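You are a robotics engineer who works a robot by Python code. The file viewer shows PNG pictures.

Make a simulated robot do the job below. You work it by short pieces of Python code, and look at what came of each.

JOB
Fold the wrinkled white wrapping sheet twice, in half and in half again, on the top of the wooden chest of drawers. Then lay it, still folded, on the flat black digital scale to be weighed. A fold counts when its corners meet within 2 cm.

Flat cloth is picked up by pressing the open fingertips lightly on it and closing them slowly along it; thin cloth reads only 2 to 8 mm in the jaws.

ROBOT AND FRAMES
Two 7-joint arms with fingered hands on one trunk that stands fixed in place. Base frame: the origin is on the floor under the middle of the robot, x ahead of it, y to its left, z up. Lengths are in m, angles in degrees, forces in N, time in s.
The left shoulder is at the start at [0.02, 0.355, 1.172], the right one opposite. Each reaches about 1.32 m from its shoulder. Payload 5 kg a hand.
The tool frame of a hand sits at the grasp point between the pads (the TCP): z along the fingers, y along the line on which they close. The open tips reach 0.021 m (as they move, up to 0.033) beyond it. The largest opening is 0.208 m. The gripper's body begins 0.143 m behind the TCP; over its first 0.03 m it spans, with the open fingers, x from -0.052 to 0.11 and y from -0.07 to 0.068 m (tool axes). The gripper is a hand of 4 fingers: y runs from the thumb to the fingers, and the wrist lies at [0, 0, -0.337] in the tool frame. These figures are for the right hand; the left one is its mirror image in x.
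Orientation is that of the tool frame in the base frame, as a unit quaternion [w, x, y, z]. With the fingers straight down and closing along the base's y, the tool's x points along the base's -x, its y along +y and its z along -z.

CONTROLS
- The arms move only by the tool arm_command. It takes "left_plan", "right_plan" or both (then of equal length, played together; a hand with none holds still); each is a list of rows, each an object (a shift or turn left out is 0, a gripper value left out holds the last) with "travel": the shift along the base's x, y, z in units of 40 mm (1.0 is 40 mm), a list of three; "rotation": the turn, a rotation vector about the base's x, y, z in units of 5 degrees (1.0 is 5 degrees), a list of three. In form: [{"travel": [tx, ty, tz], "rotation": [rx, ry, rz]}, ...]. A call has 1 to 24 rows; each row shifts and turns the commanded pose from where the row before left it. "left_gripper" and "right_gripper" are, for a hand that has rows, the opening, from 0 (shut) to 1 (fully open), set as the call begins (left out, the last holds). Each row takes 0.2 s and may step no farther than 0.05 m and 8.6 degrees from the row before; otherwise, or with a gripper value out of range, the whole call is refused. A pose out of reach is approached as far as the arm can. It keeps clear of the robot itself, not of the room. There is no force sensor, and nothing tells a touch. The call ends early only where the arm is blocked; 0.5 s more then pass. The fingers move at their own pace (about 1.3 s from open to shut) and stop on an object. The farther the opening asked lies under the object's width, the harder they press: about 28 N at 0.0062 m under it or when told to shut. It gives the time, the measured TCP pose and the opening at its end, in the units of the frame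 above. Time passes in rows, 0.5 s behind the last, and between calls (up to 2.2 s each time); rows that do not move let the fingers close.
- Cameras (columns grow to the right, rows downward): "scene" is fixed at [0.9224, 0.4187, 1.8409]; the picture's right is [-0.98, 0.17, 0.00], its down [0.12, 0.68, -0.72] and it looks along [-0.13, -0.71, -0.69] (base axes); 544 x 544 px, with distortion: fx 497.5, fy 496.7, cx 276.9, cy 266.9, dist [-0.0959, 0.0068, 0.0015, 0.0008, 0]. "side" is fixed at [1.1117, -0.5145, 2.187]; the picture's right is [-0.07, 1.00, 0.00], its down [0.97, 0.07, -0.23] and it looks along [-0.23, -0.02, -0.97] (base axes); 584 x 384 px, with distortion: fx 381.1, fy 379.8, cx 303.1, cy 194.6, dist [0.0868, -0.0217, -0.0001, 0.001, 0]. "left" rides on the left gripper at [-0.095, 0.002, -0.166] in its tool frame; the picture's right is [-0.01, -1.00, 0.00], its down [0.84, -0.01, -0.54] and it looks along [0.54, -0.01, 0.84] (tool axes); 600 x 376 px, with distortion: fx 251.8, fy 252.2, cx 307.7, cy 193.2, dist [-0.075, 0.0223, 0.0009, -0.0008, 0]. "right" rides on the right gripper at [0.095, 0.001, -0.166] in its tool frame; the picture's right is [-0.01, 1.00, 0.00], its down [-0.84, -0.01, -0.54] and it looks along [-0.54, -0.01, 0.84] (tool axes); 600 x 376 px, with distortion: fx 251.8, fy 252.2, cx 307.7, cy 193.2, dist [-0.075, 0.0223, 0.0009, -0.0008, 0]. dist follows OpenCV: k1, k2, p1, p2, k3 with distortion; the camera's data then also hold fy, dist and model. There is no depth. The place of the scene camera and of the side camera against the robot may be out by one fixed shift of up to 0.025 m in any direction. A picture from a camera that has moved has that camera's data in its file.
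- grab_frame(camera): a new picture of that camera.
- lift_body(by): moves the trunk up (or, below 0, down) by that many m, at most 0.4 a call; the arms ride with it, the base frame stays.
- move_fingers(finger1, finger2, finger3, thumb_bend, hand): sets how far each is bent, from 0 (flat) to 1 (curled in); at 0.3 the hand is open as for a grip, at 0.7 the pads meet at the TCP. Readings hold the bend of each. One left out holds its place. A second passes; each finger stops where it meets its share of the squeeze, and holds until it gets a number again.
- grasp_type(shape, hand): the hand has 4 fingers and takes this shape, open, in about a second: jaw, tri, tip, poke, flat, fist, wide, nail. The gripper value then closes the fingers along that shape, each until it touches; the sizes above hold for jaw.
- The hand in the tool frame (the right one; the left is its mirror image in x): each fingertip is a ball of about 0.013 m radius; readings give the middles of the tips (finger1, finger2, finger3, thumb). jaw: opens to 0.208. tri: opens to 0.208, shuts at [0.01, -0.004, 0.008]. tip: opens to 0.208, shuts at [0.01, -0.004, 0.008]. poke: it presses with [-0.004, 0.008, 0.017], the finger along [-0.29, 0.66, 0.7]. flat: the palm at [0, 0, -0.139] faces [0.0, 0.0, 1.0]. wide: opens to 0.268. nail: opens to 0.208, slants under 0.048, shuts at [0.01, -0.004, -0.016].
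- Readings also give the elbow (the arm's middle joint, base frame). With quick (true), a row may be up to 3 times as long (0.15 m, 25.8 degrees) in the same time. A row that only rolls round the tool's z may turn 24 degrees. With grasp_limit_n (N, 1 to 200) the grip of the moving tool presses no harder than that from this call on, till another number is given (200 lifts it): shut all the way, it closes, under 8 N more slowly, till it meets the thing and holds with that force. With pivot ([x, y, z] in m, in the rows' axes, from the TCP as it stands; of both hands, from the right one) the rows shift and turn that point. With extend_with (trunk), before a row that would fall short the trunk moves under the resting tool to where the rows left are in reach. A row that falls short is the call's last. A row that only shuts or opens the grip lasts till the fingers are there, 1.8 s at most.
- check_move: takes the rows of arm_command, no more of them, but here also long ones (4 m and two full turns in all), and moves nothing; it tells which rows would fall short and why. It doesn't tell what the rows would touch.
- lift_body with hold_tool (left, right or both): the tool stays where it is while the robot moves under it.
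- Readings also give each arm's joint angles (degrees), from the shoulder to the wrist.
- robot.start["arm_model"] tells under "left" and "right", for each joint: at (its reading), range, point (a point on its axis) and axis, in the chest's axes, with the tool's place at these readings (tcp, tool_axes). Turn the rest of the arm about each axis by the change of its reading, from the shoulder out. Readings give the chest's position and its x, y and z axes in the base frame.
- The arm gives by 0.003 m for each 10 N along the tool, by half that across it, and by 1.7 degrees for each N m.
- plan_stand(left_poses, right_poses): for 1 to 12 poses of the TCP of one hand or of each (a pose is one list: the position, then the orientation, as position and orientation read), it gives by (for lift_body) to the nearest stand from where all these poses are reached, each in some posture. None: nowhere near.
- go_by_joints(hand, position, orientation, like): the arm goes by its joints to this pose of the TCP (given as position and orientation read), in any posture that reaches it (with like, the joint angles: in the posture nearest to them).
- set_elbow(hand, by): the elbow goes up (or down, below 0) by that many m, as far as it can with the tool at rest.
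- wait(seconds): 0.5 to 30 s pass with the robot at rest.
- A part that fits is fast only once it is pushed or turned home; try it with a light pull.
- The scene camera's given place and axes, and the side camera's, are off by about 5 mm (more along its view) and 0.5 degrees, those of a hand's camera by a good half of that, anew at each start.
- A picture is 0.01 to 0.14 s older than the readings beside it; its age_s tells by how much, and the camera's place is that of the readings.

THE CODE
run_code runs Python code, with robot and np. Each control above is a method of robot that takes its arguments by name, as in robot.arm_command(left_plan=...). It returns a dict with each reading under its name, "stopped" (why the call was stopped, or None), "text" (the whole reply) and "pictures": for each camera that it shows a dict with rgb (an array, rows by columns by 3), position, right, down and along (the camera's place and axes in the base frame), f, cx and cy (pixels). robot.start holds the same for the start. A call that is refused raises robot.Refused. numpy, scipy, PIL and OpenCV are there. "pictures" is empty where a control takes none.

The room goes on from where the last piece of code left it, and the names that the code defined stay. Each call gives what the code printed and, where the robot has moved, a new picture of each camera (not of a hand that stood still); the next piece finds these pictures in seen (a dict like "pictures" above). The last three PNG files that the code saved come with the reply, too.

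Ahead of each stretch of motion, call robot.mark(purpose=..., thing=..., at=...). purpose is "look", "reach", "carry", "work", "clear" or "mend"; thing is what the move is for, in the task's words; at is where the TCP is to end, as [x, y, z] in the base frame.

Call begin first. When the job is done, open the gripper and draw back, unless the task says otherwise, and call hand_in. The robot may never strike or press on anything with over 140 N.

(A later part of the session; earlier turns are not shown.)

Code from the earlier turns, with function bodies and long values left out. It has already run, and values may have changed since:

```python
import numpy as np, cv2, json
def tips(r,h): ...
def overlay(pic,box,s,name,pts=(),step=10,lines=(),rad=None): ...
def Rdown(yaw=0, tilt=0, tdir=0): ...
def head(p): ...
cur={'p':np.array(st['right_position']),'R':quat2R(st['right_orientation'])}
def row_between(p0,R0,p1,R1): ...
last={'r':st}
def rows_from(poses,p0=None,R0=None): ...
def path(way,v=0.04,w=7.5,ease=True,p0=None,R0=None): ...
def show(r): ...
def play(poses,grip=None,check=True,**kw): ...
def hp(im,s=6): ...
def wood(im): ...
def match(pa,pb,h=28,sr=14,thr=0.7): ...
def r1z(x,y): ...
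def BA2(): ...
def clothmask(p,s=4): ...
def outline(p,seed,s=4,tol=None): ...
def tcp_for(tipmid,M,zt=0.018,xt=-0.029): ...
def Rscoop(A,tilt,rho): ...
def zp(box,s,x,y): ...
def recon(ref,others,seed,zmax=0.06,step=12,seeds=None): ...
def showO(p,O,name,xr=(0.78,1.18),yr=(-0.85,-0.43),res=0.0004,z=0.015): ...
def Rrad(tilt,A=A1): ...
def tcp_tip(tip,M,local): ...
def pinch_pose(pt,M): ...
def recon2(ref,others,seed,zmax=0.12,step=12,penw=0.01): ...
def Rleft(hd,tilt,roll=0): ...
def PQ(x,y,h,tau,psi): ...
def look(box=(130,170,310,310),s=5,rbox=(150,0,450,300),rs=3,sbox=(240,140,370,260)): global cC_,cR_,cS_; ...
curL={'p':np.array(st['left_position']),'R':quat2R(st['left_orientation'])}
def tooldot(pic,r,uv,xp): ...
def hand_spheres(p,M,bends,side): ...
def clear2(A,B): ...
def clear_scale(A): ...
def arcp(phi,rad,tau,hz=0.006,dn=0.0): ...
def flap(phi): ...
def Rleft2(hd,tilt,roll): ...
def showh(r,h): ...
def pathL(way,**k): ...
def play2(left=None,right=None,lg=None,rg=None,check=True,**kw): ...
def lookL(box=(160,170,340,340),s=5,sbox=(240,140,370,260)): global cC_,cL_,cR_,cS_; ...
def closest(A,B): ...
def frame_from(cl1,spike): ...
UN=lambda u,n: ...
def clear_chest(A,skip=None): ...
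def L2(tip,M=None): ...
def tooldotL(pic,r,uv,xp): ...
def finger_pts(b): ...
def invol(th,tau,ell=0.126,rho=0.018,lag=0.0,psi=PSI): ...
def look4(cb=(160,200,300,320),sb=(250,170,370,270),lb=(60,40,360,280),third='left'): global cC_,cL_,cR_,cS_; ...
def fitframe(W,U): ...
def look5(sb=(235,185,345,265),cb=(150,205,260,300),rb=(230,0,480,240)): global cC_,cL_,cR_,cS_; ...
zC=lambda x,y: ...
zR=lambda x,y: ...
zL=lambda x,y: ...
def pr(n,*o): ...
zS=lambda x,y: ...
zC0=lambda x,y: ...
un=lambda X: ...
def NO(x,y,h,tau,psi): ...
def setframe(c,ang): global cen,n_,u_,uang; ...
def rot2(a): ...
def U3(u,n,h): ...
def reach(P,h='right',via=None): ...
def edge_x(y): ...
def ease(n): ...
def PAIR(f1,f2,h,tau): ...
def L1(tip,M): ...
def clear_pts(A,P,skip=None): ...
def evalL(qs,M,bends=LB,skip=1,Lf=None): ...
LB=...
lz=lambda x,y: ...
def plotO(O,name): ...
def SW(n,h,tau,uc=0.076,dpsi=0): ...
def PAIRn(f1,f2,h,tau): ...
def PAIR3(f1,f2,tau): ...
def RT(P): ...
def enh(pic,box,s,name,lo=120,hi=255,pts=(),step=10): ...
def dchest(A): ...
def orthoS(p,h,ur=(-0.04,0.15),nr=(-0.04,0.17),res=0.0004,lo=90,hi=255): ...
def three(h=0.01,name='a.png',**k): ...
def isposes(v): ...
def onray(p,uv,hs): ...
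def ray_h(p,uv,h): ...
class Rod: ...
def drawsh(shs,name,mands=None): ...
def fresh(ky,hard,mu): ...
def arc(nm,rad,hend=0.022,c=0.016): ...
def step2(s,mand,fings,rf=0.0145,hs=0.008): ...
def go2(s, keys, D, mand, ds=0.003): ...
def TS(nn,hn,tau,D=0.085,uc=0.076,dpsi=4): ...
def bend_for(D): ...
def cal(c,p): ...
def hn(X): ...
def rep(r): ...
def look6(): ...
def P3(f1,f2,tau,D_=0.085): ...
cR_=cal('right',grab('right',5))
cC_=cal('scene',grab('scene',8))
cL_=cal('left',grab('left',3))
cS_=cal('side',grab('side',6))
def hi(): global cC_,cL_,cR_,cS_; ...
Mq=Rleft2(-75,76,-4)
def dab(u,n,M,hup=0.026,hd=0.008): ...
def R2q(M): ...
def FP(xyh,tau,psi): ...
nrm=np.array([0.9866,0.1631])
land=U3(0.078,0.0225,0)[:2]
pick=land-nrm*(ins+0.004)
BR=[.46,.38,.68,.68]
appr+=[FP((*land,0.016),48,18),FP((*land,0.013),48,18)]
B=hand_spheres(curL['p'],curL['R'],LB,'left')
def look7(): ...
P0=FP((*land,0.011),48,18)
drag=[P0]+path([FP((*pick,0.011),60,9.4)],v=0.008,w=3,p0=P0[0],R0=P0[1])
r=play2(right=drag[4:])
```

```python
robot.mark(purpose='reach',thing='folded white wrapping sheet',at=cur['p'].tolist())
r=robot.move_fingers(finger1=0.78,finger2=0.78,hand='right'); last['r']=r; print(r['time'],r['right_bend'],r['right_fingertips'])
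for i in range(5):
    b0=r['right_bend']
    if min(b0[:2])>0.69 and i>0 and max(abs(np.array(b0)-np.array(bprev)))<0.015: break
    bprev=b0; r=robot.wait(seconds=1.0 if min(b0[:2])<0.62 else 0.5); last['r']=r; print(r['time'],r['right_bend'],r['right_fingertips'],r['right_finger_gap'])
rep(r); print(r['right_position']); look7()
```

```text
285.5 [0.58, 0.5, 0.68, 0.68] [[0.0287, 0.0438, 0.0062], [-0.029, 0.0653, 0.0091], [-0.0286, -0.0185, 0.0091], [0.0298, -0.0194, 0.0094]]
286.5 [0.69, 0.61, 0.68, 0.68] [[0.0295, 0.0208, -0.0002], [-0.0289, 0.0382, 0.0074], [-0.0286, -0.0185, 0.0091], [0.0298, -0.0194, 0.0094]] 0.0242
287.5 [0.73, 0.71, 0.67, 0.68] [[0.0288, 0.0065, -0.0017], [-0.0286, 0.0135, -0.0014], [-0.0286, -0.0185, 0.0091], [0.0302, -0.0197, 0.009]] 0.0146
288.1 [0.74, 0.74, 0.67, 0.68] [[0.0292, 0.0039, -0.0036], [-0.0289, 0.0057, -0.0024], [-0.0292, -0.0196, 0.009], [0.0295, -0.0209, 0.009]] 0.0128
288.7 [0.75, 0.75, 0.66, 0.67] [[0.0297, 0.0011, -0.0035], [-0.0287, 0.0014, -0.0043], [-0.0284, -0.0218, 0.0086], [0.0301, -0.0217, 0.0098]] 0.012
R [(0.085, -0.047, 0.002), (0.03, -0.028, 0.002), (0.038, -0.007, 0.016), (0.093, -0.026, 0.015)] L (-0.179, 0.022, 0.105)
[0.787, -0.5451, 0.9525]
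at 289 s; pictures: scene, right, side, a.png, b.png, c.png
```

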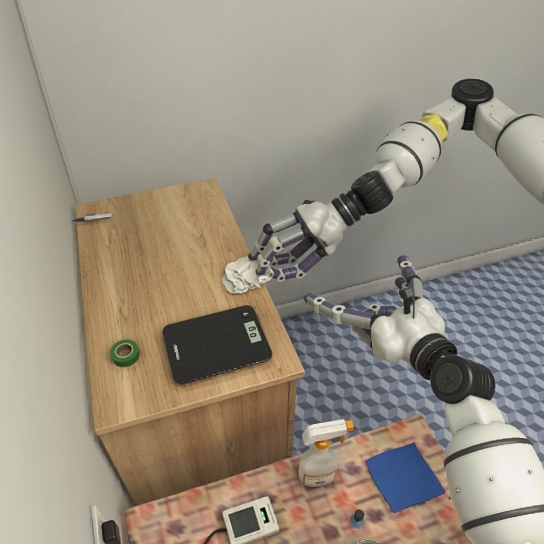

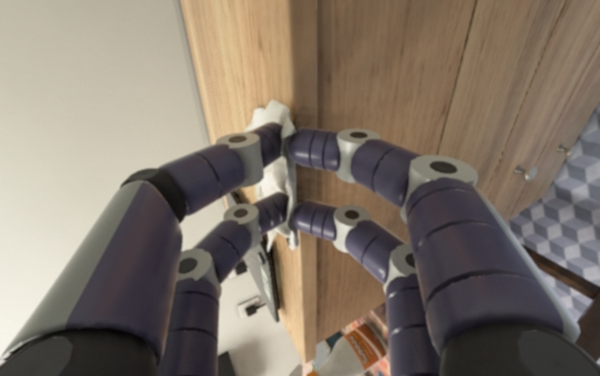

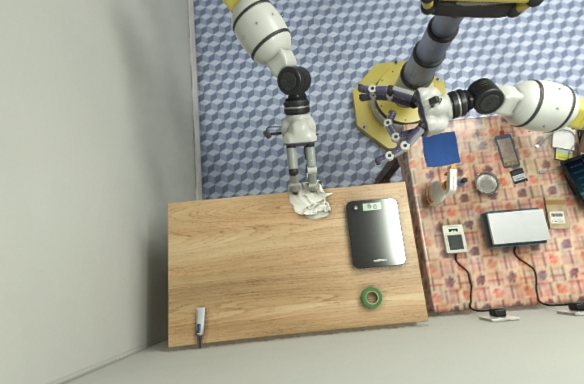

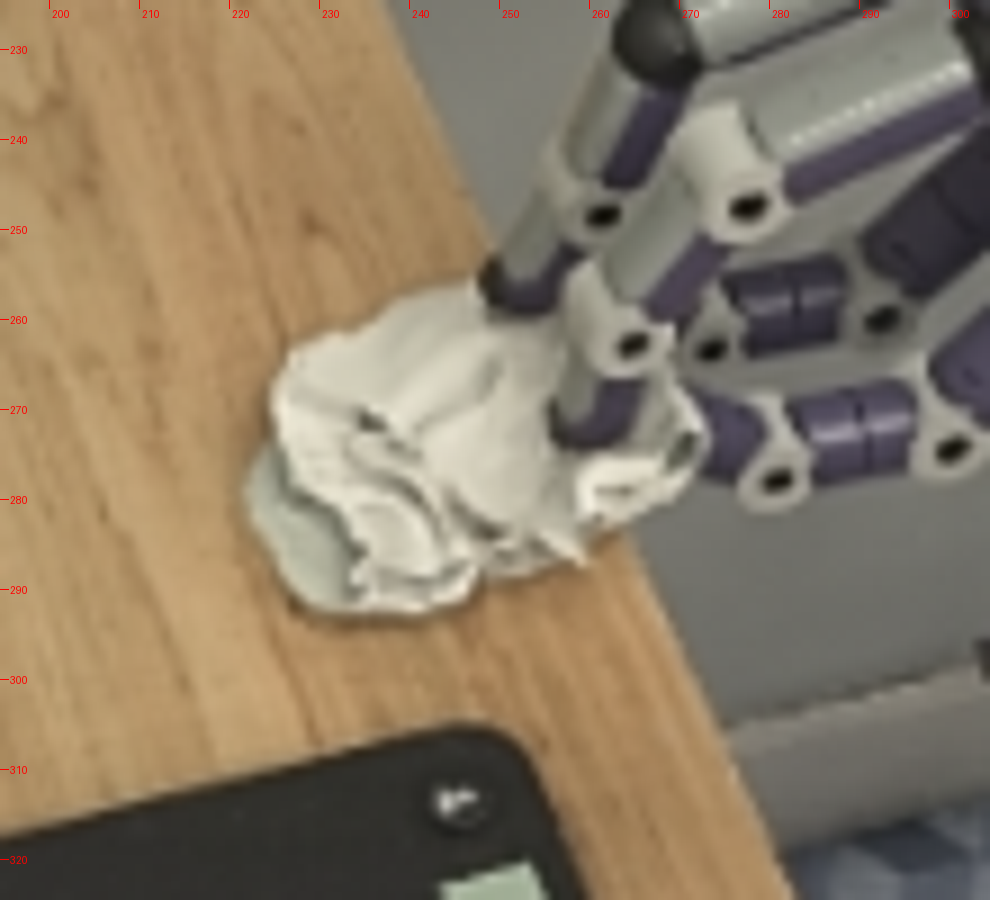

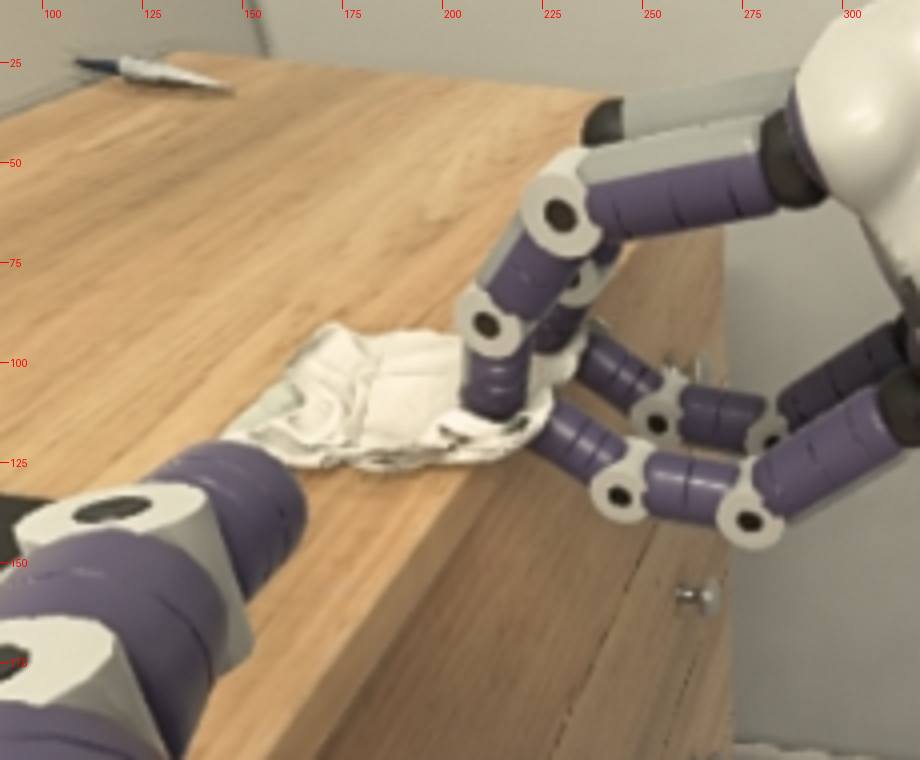

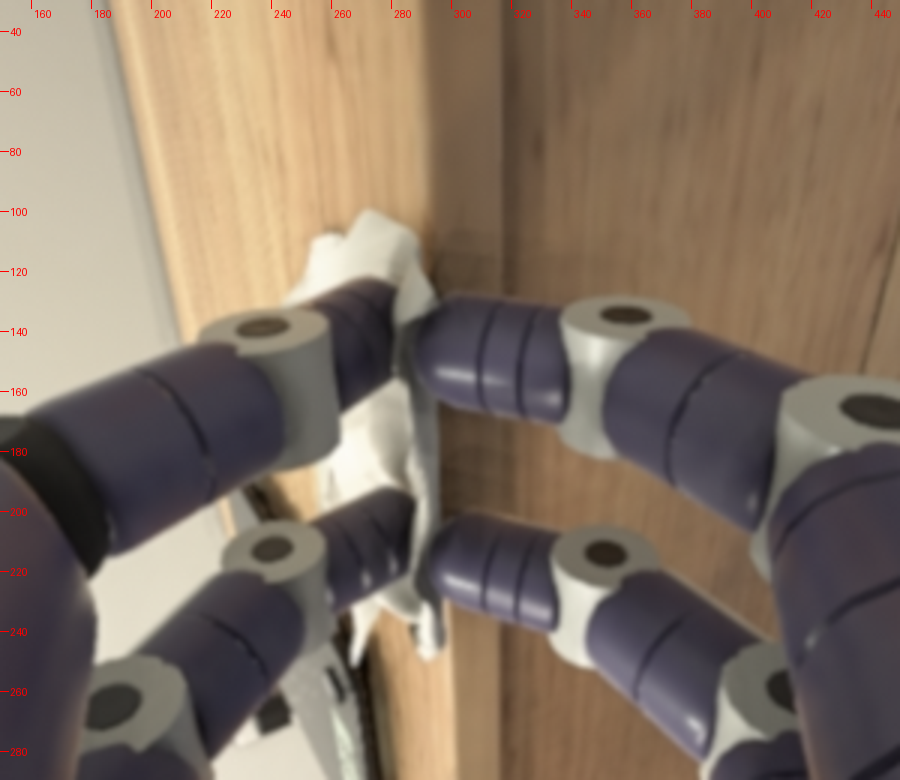

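```python
Pj=(cur['p']+np.r_[0.002*nrm,0.005],cur['R'])
robot.mark(purpose='reach',thing='folded white wrapping sheet',at=Pj[0].tolist())
r=play2(right=[Pj]*4,rg=0.0,grasp_limit_n=12); print(r['right_shape'],r['right_fingertips']); rep(r); print([round((t[0]-edge_x(t[1]))*.9866,4) for t in tips(r,'right')]); look7()
```

```text
right t 289.7 stopped None p [0.7888, -0.5432, 0.9566] err mm [-0.3  0.8  0.7] rot err [-0.3 -0.1 -0. ] gap 0.0111
  joints [-50.2, 99.4, 40.8, 122.5, -141.9, 33.4, 62.5] elbow [0.1201, -0.8519, 1.2206] bend [0.71, 0.71, 0.7, 0.69]
  tips [[0.792, -0.5725, 0.9439], [0.7814, -0.5157, 0.943], [0.7955, -0.5121, 0.9647], [0.8051, -0.5714, 0.9652]]
jaw [[0.0294, 0.0119, 0.005], [-0.0284, 0.0131, 0.0043], [-0.0295, -0.013, 0.006], [0.0305, -0.0131, 0.0057]]
R [(0.085, -0.043, -0.007), (0.03, -0.024, -0.008), (0.034, -0.01, 0.013), (0.09, -0.031, 0.014)] L (-0.179, 0.022, 0.105)
[np.float64(-0.0202), np.float64(-0.0214), np.float64(-0.0069), np.float64(-0.0071)]
at 290 s; pictures: scene, right, side, a.png, b.png, c.png
```

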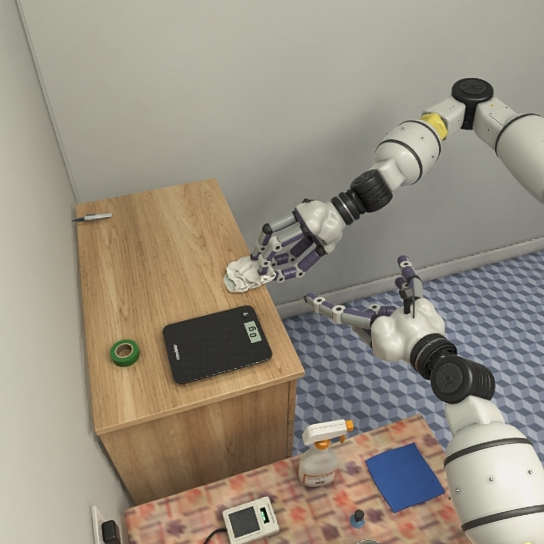

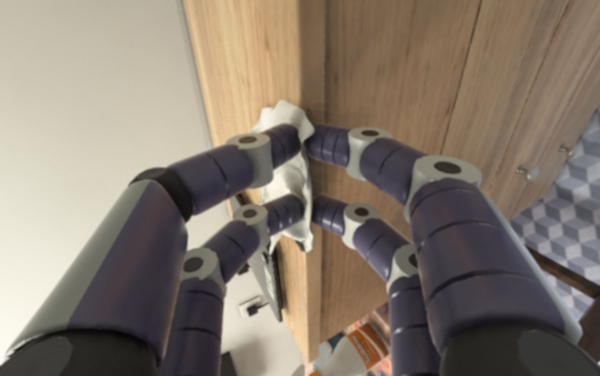

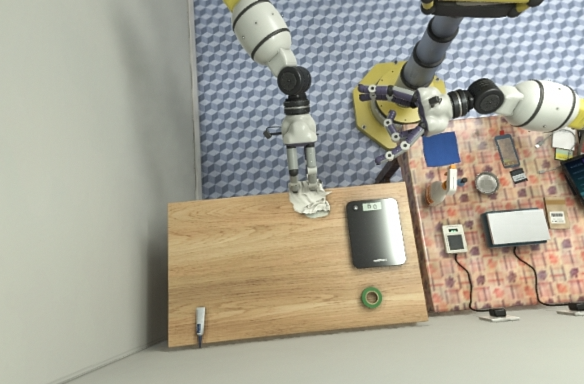

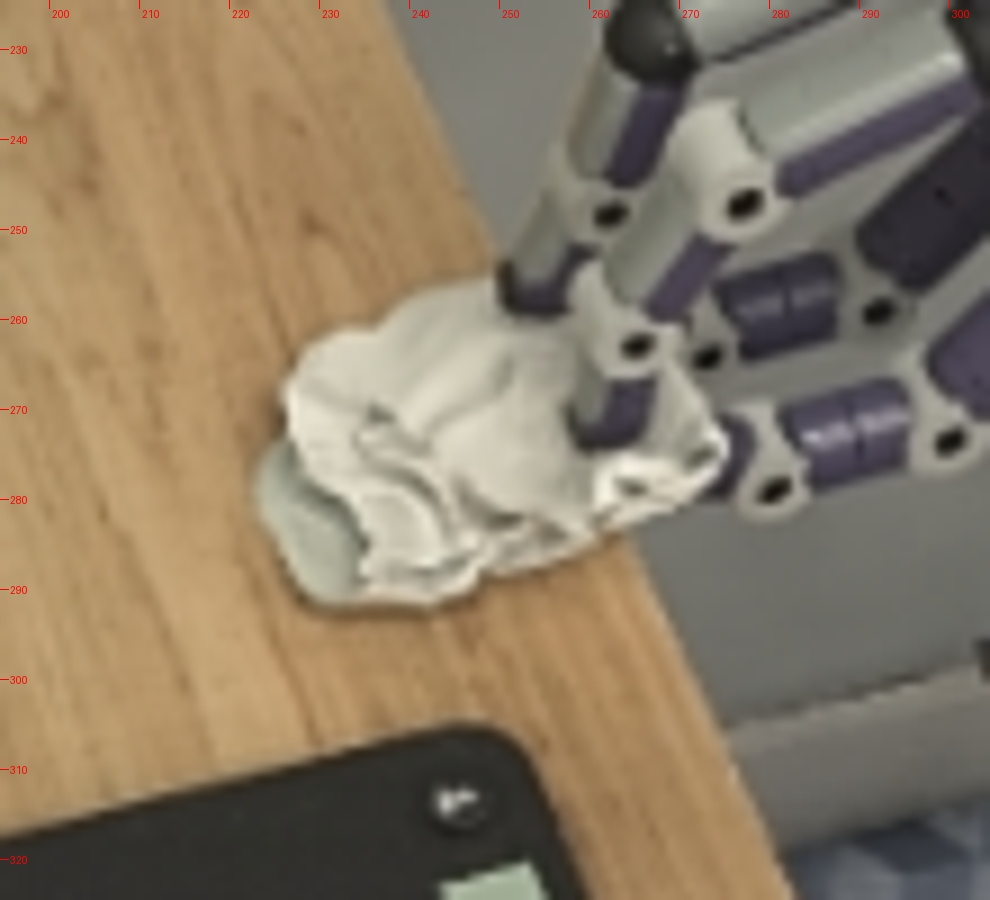

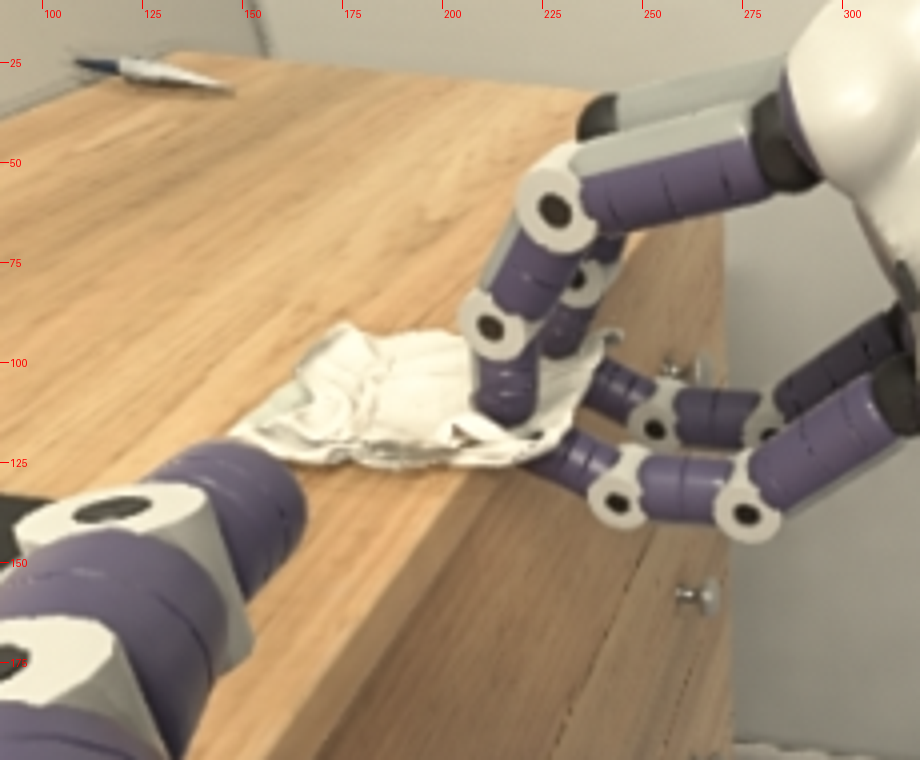

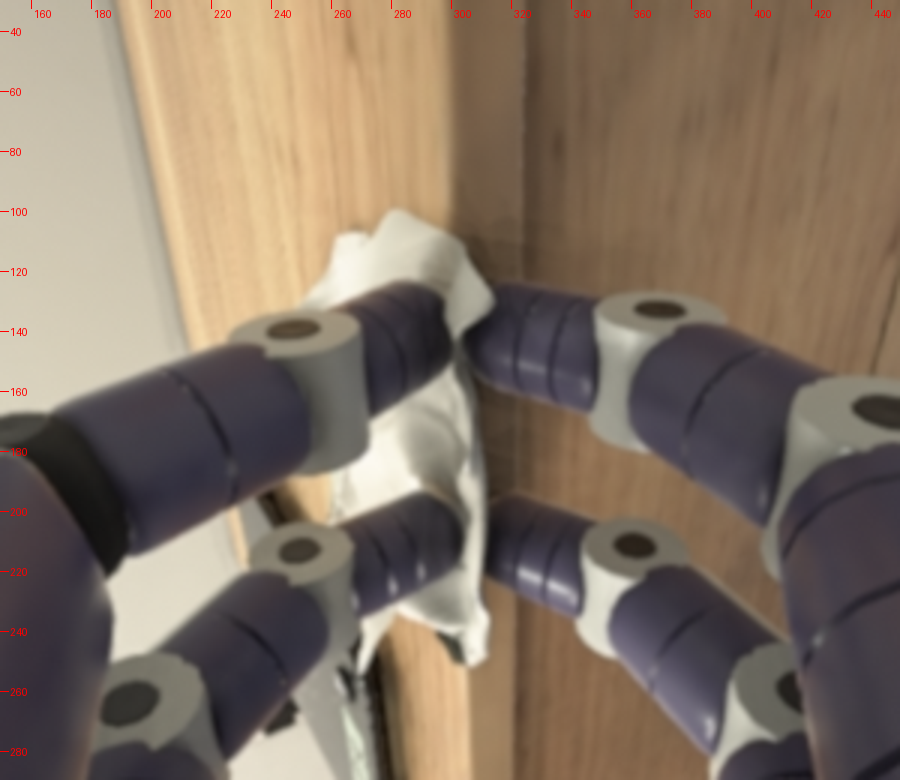

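```python
Rg=cur['R']; p0_=cur['p'].copy()
up1=[(p0_,Rg)]+path([(p0_+[0,0,0.02],Rg),(p0_+np.r_[0.008*nrm,0.052],Rg)],v=0.012,w=4)
print([round(dchest(hand_spheres(*P,[.7]*4,'right')).min(),3) for P in up1])
robot.mark(purpose='carry',thing='folded white wrapping sheet',at=[0.90,-0.30,1.02])
r=play2(right=up1); print(r['right_fingertips']); look7()
```

```text
[np.float64(-0.0), np.float64(0.005), np.float64(0.006), np.float64(0.011), np.float64(0.017), np.float64(0.025), np.float64(0.028)]
right t 291.4 stopped None p [0.7972, -0.5428, 1.0078] err mm [ 0.2 -0.1 -0.1] rot err [-0.2  0.3  0.1] gap 0.0104
  joints [-44.5, 100.4, 41.0, 121.8, -131.8, 35.8, 55.7] elbow [0.1229, -0.8526, 1.2395] bend [0.71, 0.71, 0.71, 0.69]
  tips [[0.8004, -0.5721, 0.9951], [0.7896, -0.5153, 0.9943], [0.8034, -0.5127, 1.0147], [0.8134, -0.5706, 1.0158]]
[[0.0294, 0.0119, 0.005], [-0.0284, 0.0131, 0.0043], [-0.0286, -0.0116, 0.0061], [0.0301, -0.0126, 0.0058]]
at 291 s; pictures: scene, right, side, a.png, b.png, c.png
```

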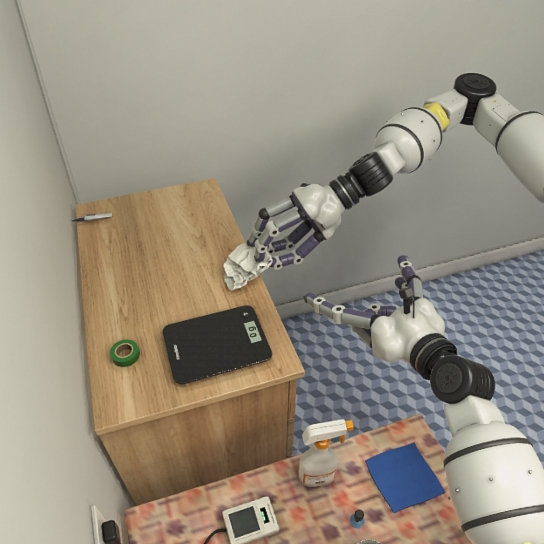

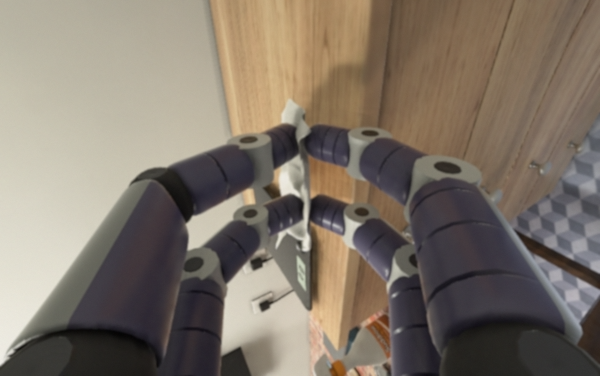

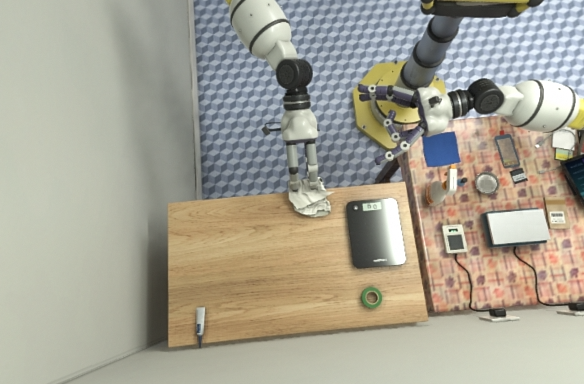

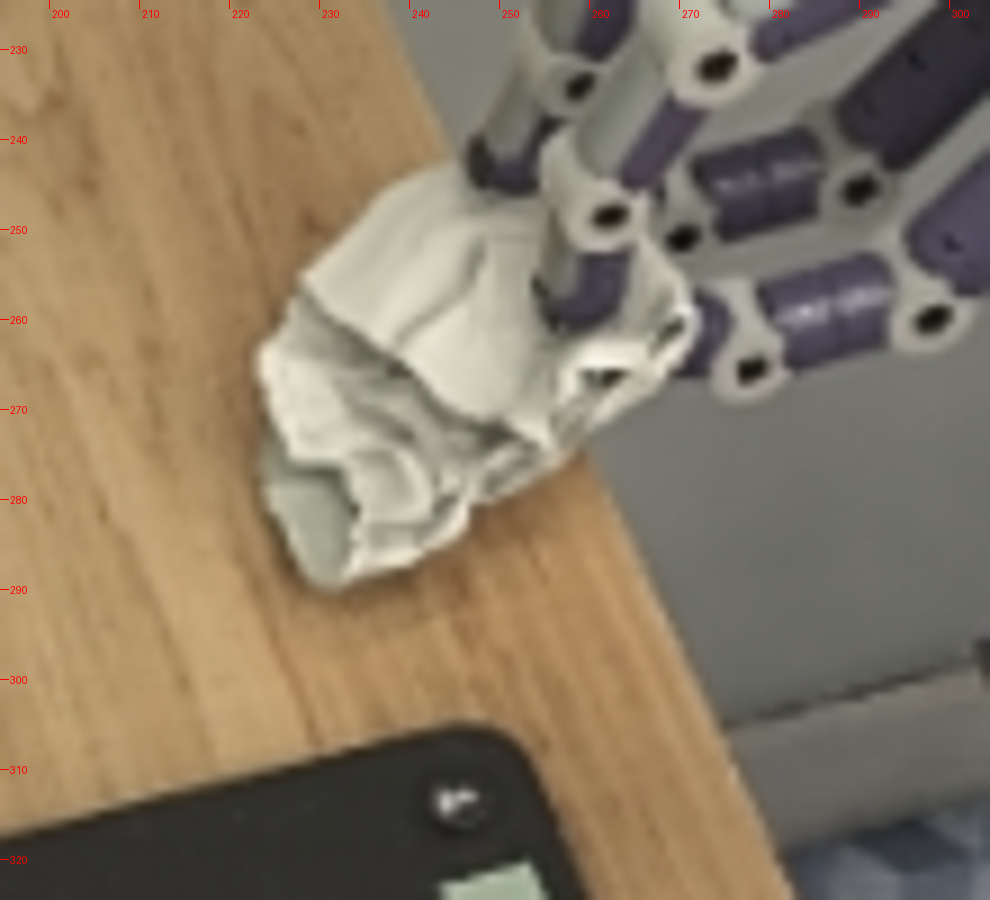

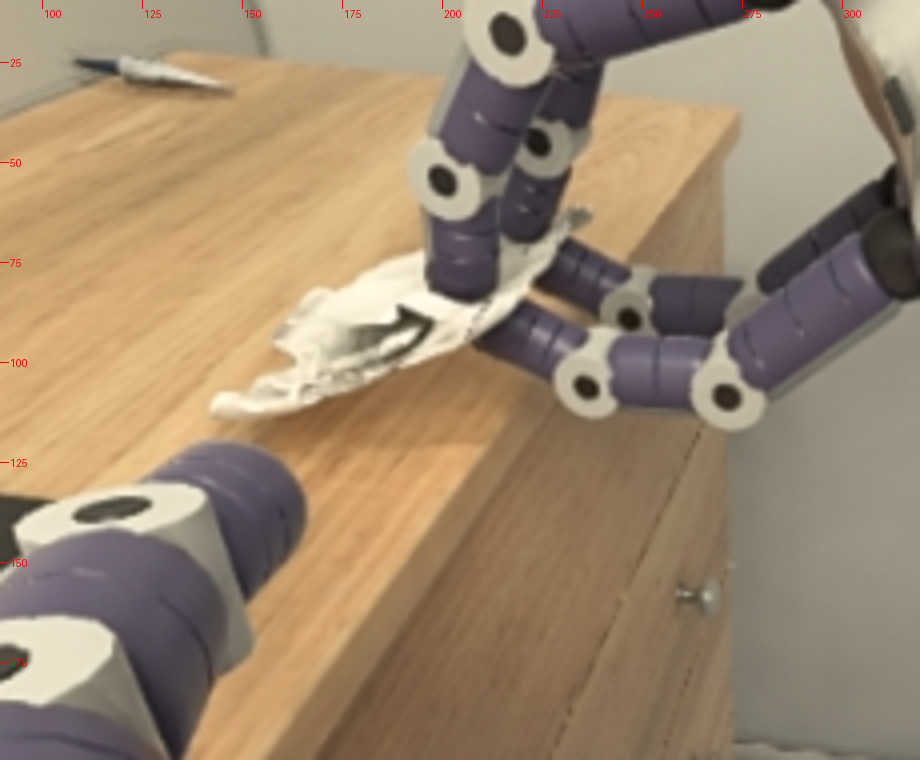

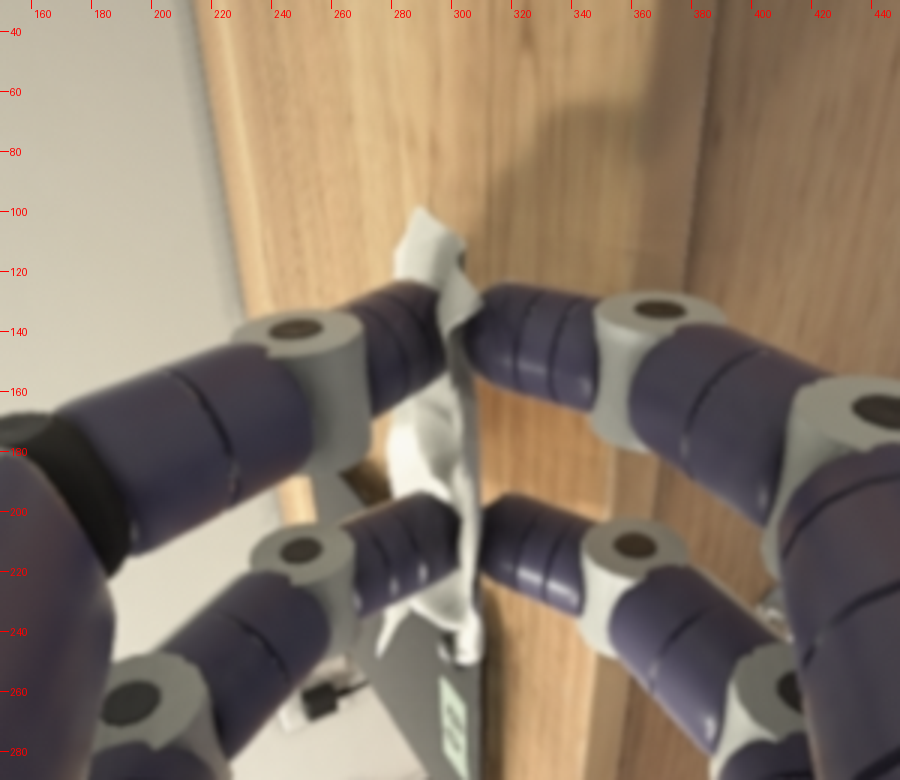

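```python
SC=np.array([0.9305,-0.2965]); sa=np.array([0.9866,0.1631]); sb_=np.array([-0.1631,0.9866]); ZS=0.971
def SP(a,b,h,tau,psi=9.4): return (np.r_[SC+a*sa+b*sb_,ZS+h],Rrad(tau,psi))
sab=lambda X:(round(float((np.array(X)[:2]-SC)@sa),3),round(float((np.array(X)[:2]-SC)@sb_),3),round(float(X[2]-ZS),3))
carry=path([(np.array([0.825,-0.535,1.055]),Rg),(np.array([0.868,-0.48,1.095]),Rg),(np.array([0.92,-0.39,1.105]),Rg),SP(0.016,-0.008,0.125,60)],v=0.022,w=4)
pL=pathL([(np.array([0.585,-0.2,1.10]),Mq),(np.array([0.57,-0.0,1.15]),Mq)],v=0.04,w=6)
print(len(carry),len(pL))
for i,P in enumerate(carry):
    A=hand_spheres(*P,[.7]*4,'right'); B=hand_spheres(*pL[min(i,len(pL)-1)],[.3]*4,'left')
    print(i,P[0].round(3),round(dchest(A).min(),3),round(clear_scale(A),3),round(clear2(A,B),3))
n=len(carry)
print(robot.check_move(right_plan=rows_from(carry,cur['p'],cur['R']),left_plan=rows_from(pL+[pL[-1]]*(n-len(pL)),curL['p'],curL['R']))['text'][:100])
print(robot.check_move(right_plan=rows_from(carry+[SP(-0.018,-0.008,0.06,52),SP(-0.02,-0.008,0.045,38),SP(-0.06,-0.008,0.05,38),SP(-0.16,-0.02,0.16,45)],cur['p'],cur['R']))['text'][:300])
```

```text
17 10
0 [ 0.802 -0.542  1.018] 0.035 0.11 0.179
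1 [ 0.813 -0.54   1.037] 0.046 0.111 0.214
2 [ 0.823 -0.536  1.053] 0.058 0.113 0.248
3 [ 0.834 -0.528  1.066] 0.071 0.111 0.278
4 [ 0.846 -0.514  1.079] 0.083 0.105 0.304
5 [ 0.857 -0.497  1.089] 0.093 0.098 0.326
6 [ 0.868 -0.48   1.095] 0.099 0.093 0.348
7 [ 0.879 -0.464  1.098] 0.103 0.089 0.371
8 [ 0.89  -0.447  1.101] 0.105 0.086 0.394
9 [ 0.901 -0.428  1.103] 0.108 0.085 0.399
10 [ 0.911 -0.41   1.104] 0.109 0.086 0.385
11 [ 0.92  -0.391  1.105] 0.11 0.087 0.369
12 [ 0.927 -0.372  1.105] 0.109 0.086 0.351
13 [ 0.934 -0.352  1.103] 0.108 0.085 0.333
14 [ 0.94  -0.332  1.101] 0.105 0.083 0.314
15 [ 0.945 -0.312  1.098] 0.102 0.08 0.296
16 [ 0.948 -0.302  1.096] 0.101 0.078 0.286
every row is in reach
left fingertips at the last pose, as now bent (base frame): [[0.689, 0.017, 1.
every row is in reach
right fingertips at the last pose, as now bent (base frame): [[0.776, -0.371, 1.119], [0.765, -0.314, 1.118], [0.784, -0.311, 1.135], [0.793, -0.369, 1.135]]
at 291 s; pictures: scene, side
```

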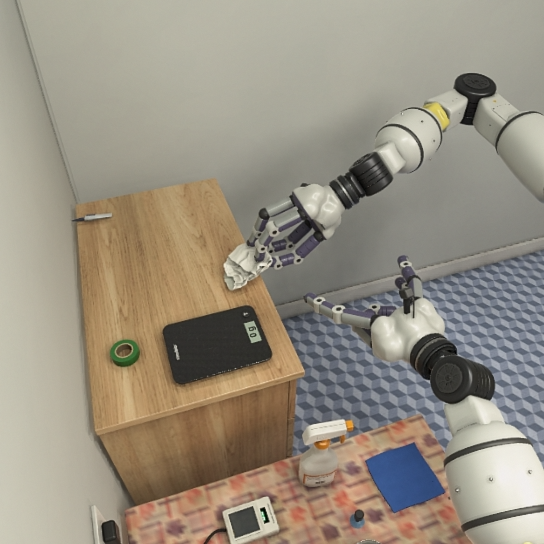

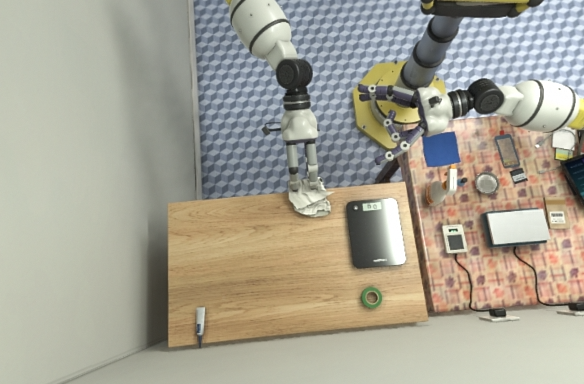

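```python
carry=path([(np.array([0.815,-0.539,1.058]),Rg),(np.array([0.86,-0.485,1.097]),Rg),(np.array([0.918,-0.39,1.105]),Rg),SP(0.016,-0.008,0.125,60)],v=0.022,w=4)
robot.mark(purpose='carry',thing='folded white wrapping sheet',at=SP(-0.02,-0.008,0.045,38)[0].tolist())
r=play2(right=carry,left=pL,lg=1.0); print(r['right_fingertips'],r['left_shape'])
def look8():
    hi(); overlay(cC_,(150,250,310,390),6,'a.png',(),10); overlay(cL_,(0,20,300,280),3,'b.png',(),25); overlay(cS_,(335,165,420,280),8,'c.png',(),10)
look8()
```

```text
left t 295.2 stopped None p [0.5705, -0.0021, 1.152] err mm [ 0.5 -2.1  2. ] rot err [ 0.   0.1 -0.3] gap 0.2074
  joints [96.6, 56.5, -89.0, 131.5, -83.2, 16.4, -85.8] elbow [0.3291, 0.761, 1.2101] bend [0.3, 0.3, 0.3, 0.3]
  tips [[0.6877, 0.0163, 1.1695], [0.6803, 0.0273, 1.1141], [0.4575, -0.0358, 1.13], [0.4636, -0.0473, 1.1862]]
right t 295.2 stopped None p [0.9468, -0.3015, 1.0955] err mm [-0.8  0.3 -0.5] rot err [-0.1  0.2 -0.1] gap 0.0104
  joints [-54.7, 136.2, 54.0, 106.6, -130.3, 41.5, 79.2] elbow [0.3509, -0.6868, 1.3793] bend [0.71, 0.71, 0.71, 0.69]
  tips [[0.9499, -0.3308, 1.0827], [0.9394, -0.274, 1.082], [0.9531, -0.2715, 1.1024], [0.9629, -0.3294, 1.1035]]
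[[0.0294, 0.0119, 0.005], [-0.0284, 0.0131, 0.0043], [-0.0286, -0.0116, 0.0061], [0.0301, -0.0126, 0.0058]] jaw
at 295 s; pictures: scene, right, left, side, a.png, b.png, c.png
```

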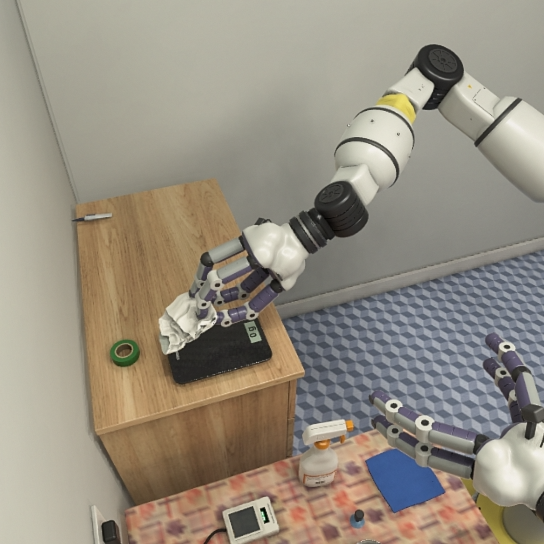

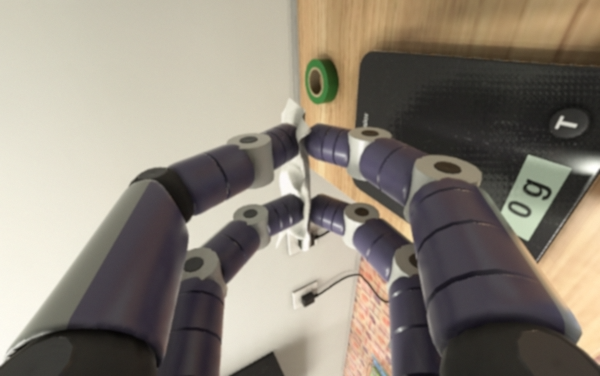

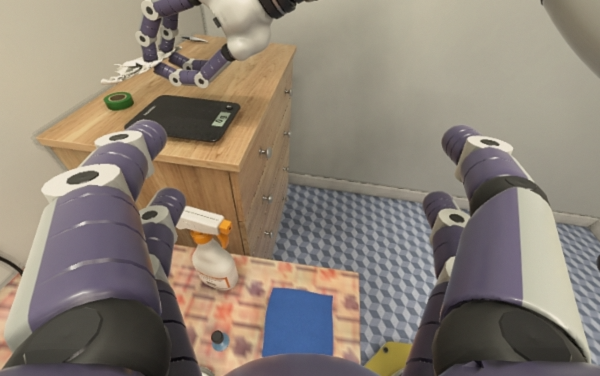

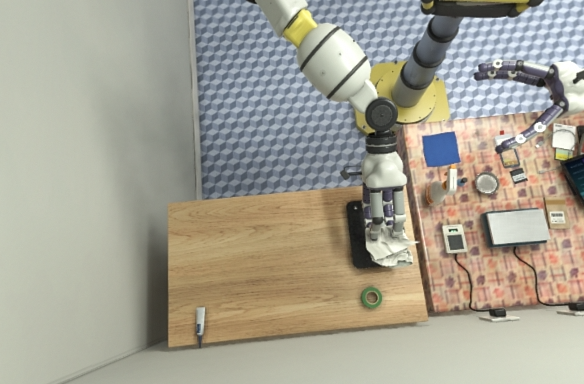

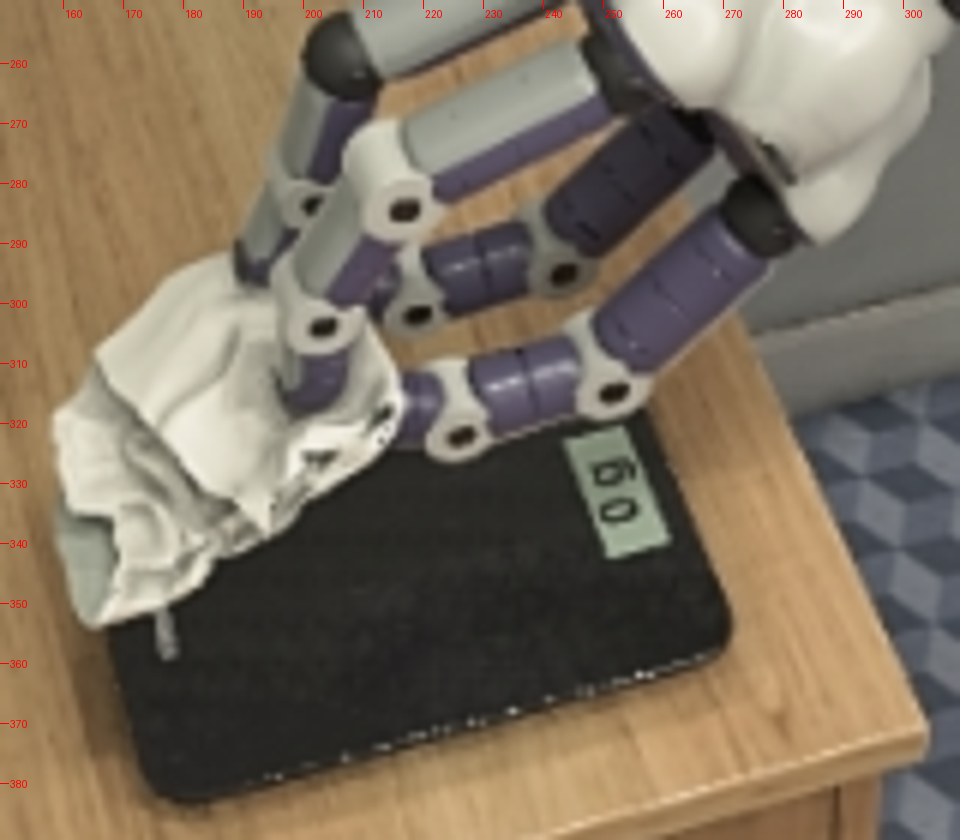

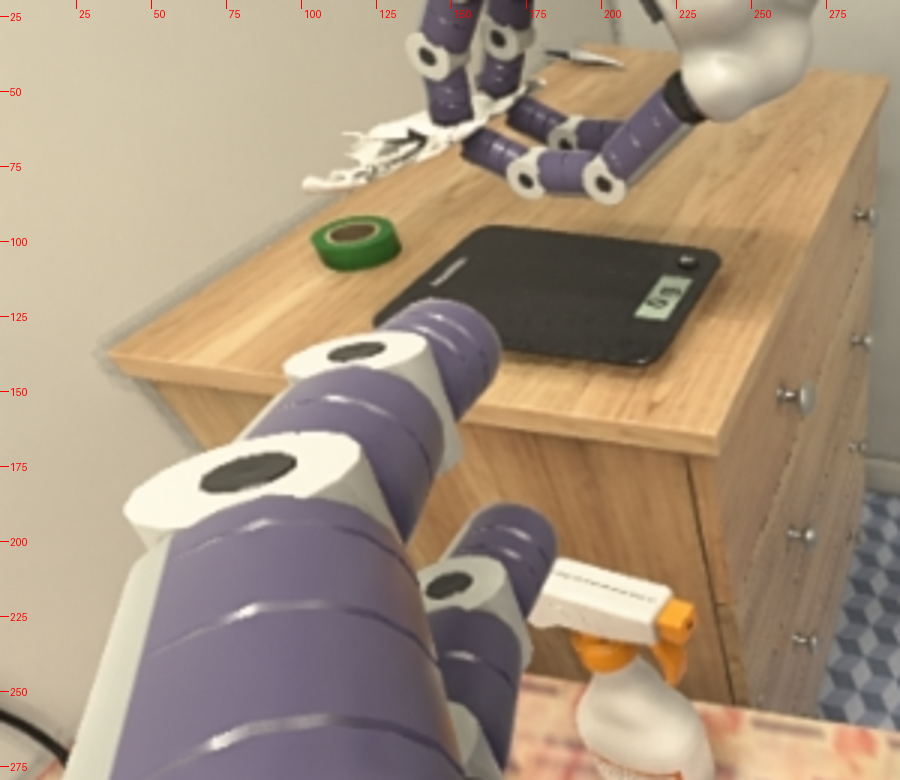

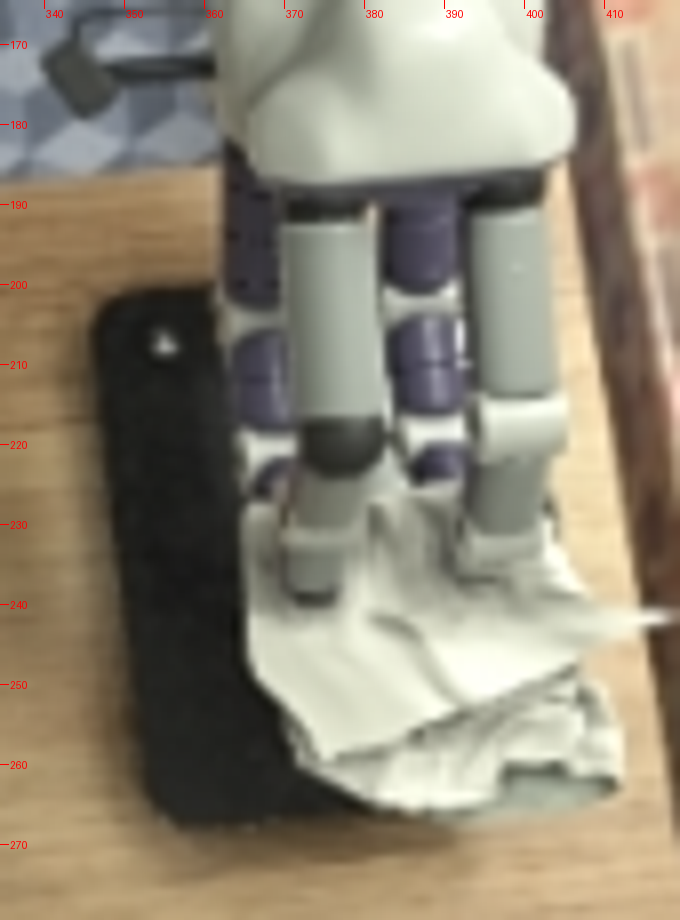

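```python
F_=pr('front inner',(cC_,(165,353.5)),(cS_,(411.5,263))); print(sab(F_))
Sp=pr('spike',(cC_,(194,338)),(cS_,(418.5,241.5))); print(sab(Sp))
K3=pr('K3',(cC_,(165.5,308.5)),(cS_,(375,259))); print(sab(K3))
K1=pr('K1a',(cC_,(158.5,319)),(cS_,(372,260.5))); print(sab(K1))
print('bump',sab(ray_h(cS_,(365,246),0.02+0.105)),'front',sab(ray_h(cS_,(395,266.5),0.02+0.072)),'TCP',sab(cur['p']))
cs=[np.r_[SC+a*sa+b*sb_,ZS] for a,b in [(.112,.086),(.112,-.086),(-.112,-.086),(-.112,.086)]]
overlay(cC_,(150,250,310,390),6,'a.png',cs,10)
for tau in (60,52,45,38,30):
    A=hand_spheres(*SP(0,0,0,tau),[.7]*4,'right'); A2=hand_spheres(*SP(0,0,0,tau),[bend_for(0.05)]*4,'right')
    print(tau,round(-(A[0][:,2]-A[1]-ZS).min(),4),round(-(A2[0][:,2]-A2[1]-ZS).min(),4))
```

```text
front inner [ 1.032 -0.21   1.063] h 112 [[0.4, -0.1], [0.0, 0.3]]
(0.114, 0.069, 0.092)
spike [ 0.972 -0.203  1.108] h 157 [[-0.4, 0.1], [-0.0, -0.2]]
(0.056, 0.086, 0.137)
K3 [ 1.028 -0.318  1.076] h 124 [[-0.0, 0.0], [-0.0, 0.0]]
(0.093, -0.037, 0.105)
K1a [ 1.039 -0.319  1.046] h 95 [[3.9, -1.2], [0.5, 2.9]]
(0.104, -0.04, 0.075)
bump (0.053, -0.06, 0.105) front (0.119, 0.025, 0.072) TCP (0.016, -0.008, 0.125)
60 0.0443 0.0543
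52 0.0402 0.0491
45 0.0362 0.044
38 0.0319 0.0384
30 0.0267 0.0324
at 295 s; pictures: a.png
```

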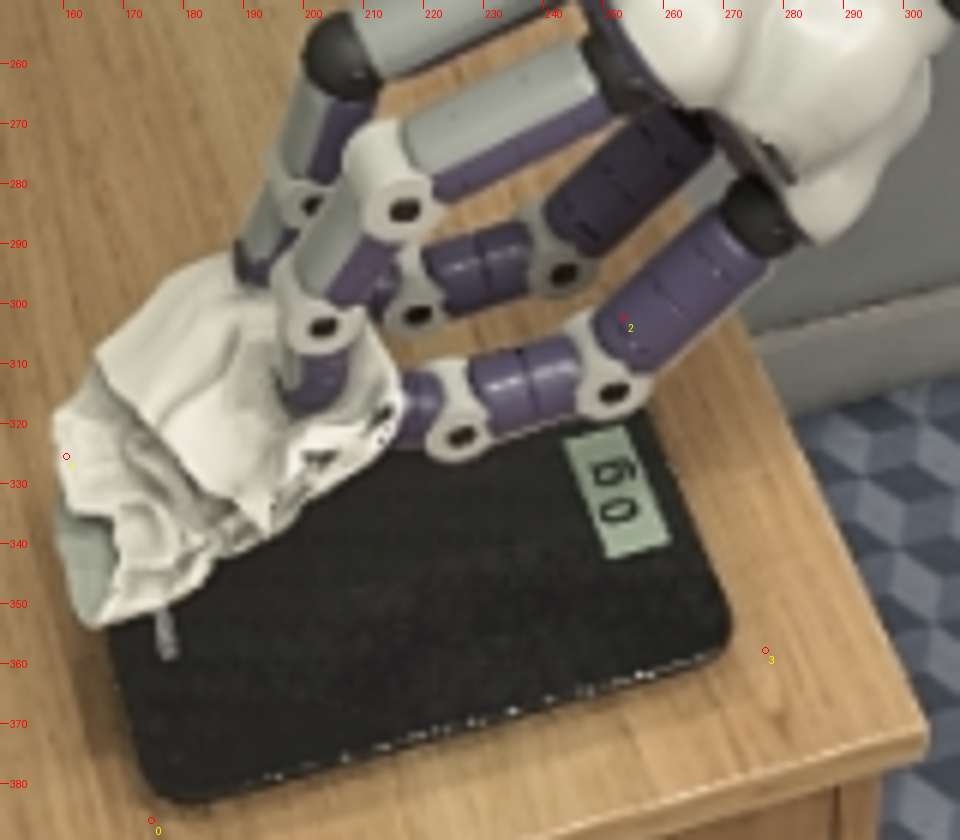

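```python
down=path([SP(-0.008,-0.015,0.085,52),SP(-0.017,-0.016,0.06,45),SP(-0.024,-0.016,0.043,35)],v=0.012,w=3.2)
print(len(down),[round(clear_scale(hand_spheres(*P,[.7]*4,'right')),3) for P in down])
robot.mark(purpose='carry',thing='folded white wrapping sheet',at=down[-1][0].tolist())
r=play2(right=down); print([sab(t) for t in tips(r,'right')])
def look8():
    hi(); overlay(cC_,(150,270,290,390),7,'a.png',(),10); overlay(cL_,(100,50,260,160),6,'b.png',(),25); overlay(cR_,(170,40,480,300),3,'c.png',(),20)
look8()
```

```text
11 [np.float64(0.074), np.float64(0.066), np.float64(0.057), np.float64(0.048), np.float64(0.04), np.float64(0.03), np.float64(0.022), np.float64(0.017), np.float64(0.013), np.float64(0.01), np.float64(0.01)]
right t 297.8 stopped None p [0.9085, -0.316, 1.0142] err mm [-0.9  0.2  0.2] rot err [0.4 0.  0.2] gap 0.0104
  joints [-53.3, 141.8, 50.7, 96.6, -89.0, 47.1, 48.5] elbow [0.3696, -0.6449, 1.4041] bend [0.71, 0.71, 0.71, 0.69]
  tips [[0.9066, -0.3461, 1.0031], [0.8956, -0.2893, 1.0033], [0.9165, -0.2856, 1.016], [0.927, -0.3434, 1.0165]]
[(-0.032, -0.045, 0.032), (-0.033, 0.013, 0.032), (-0.012, 0.013, 0.045), (-0.011, -0.046, 0.045)]
at 298 s; pictures: scene, right, side, a.png, b.png, c.png
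```

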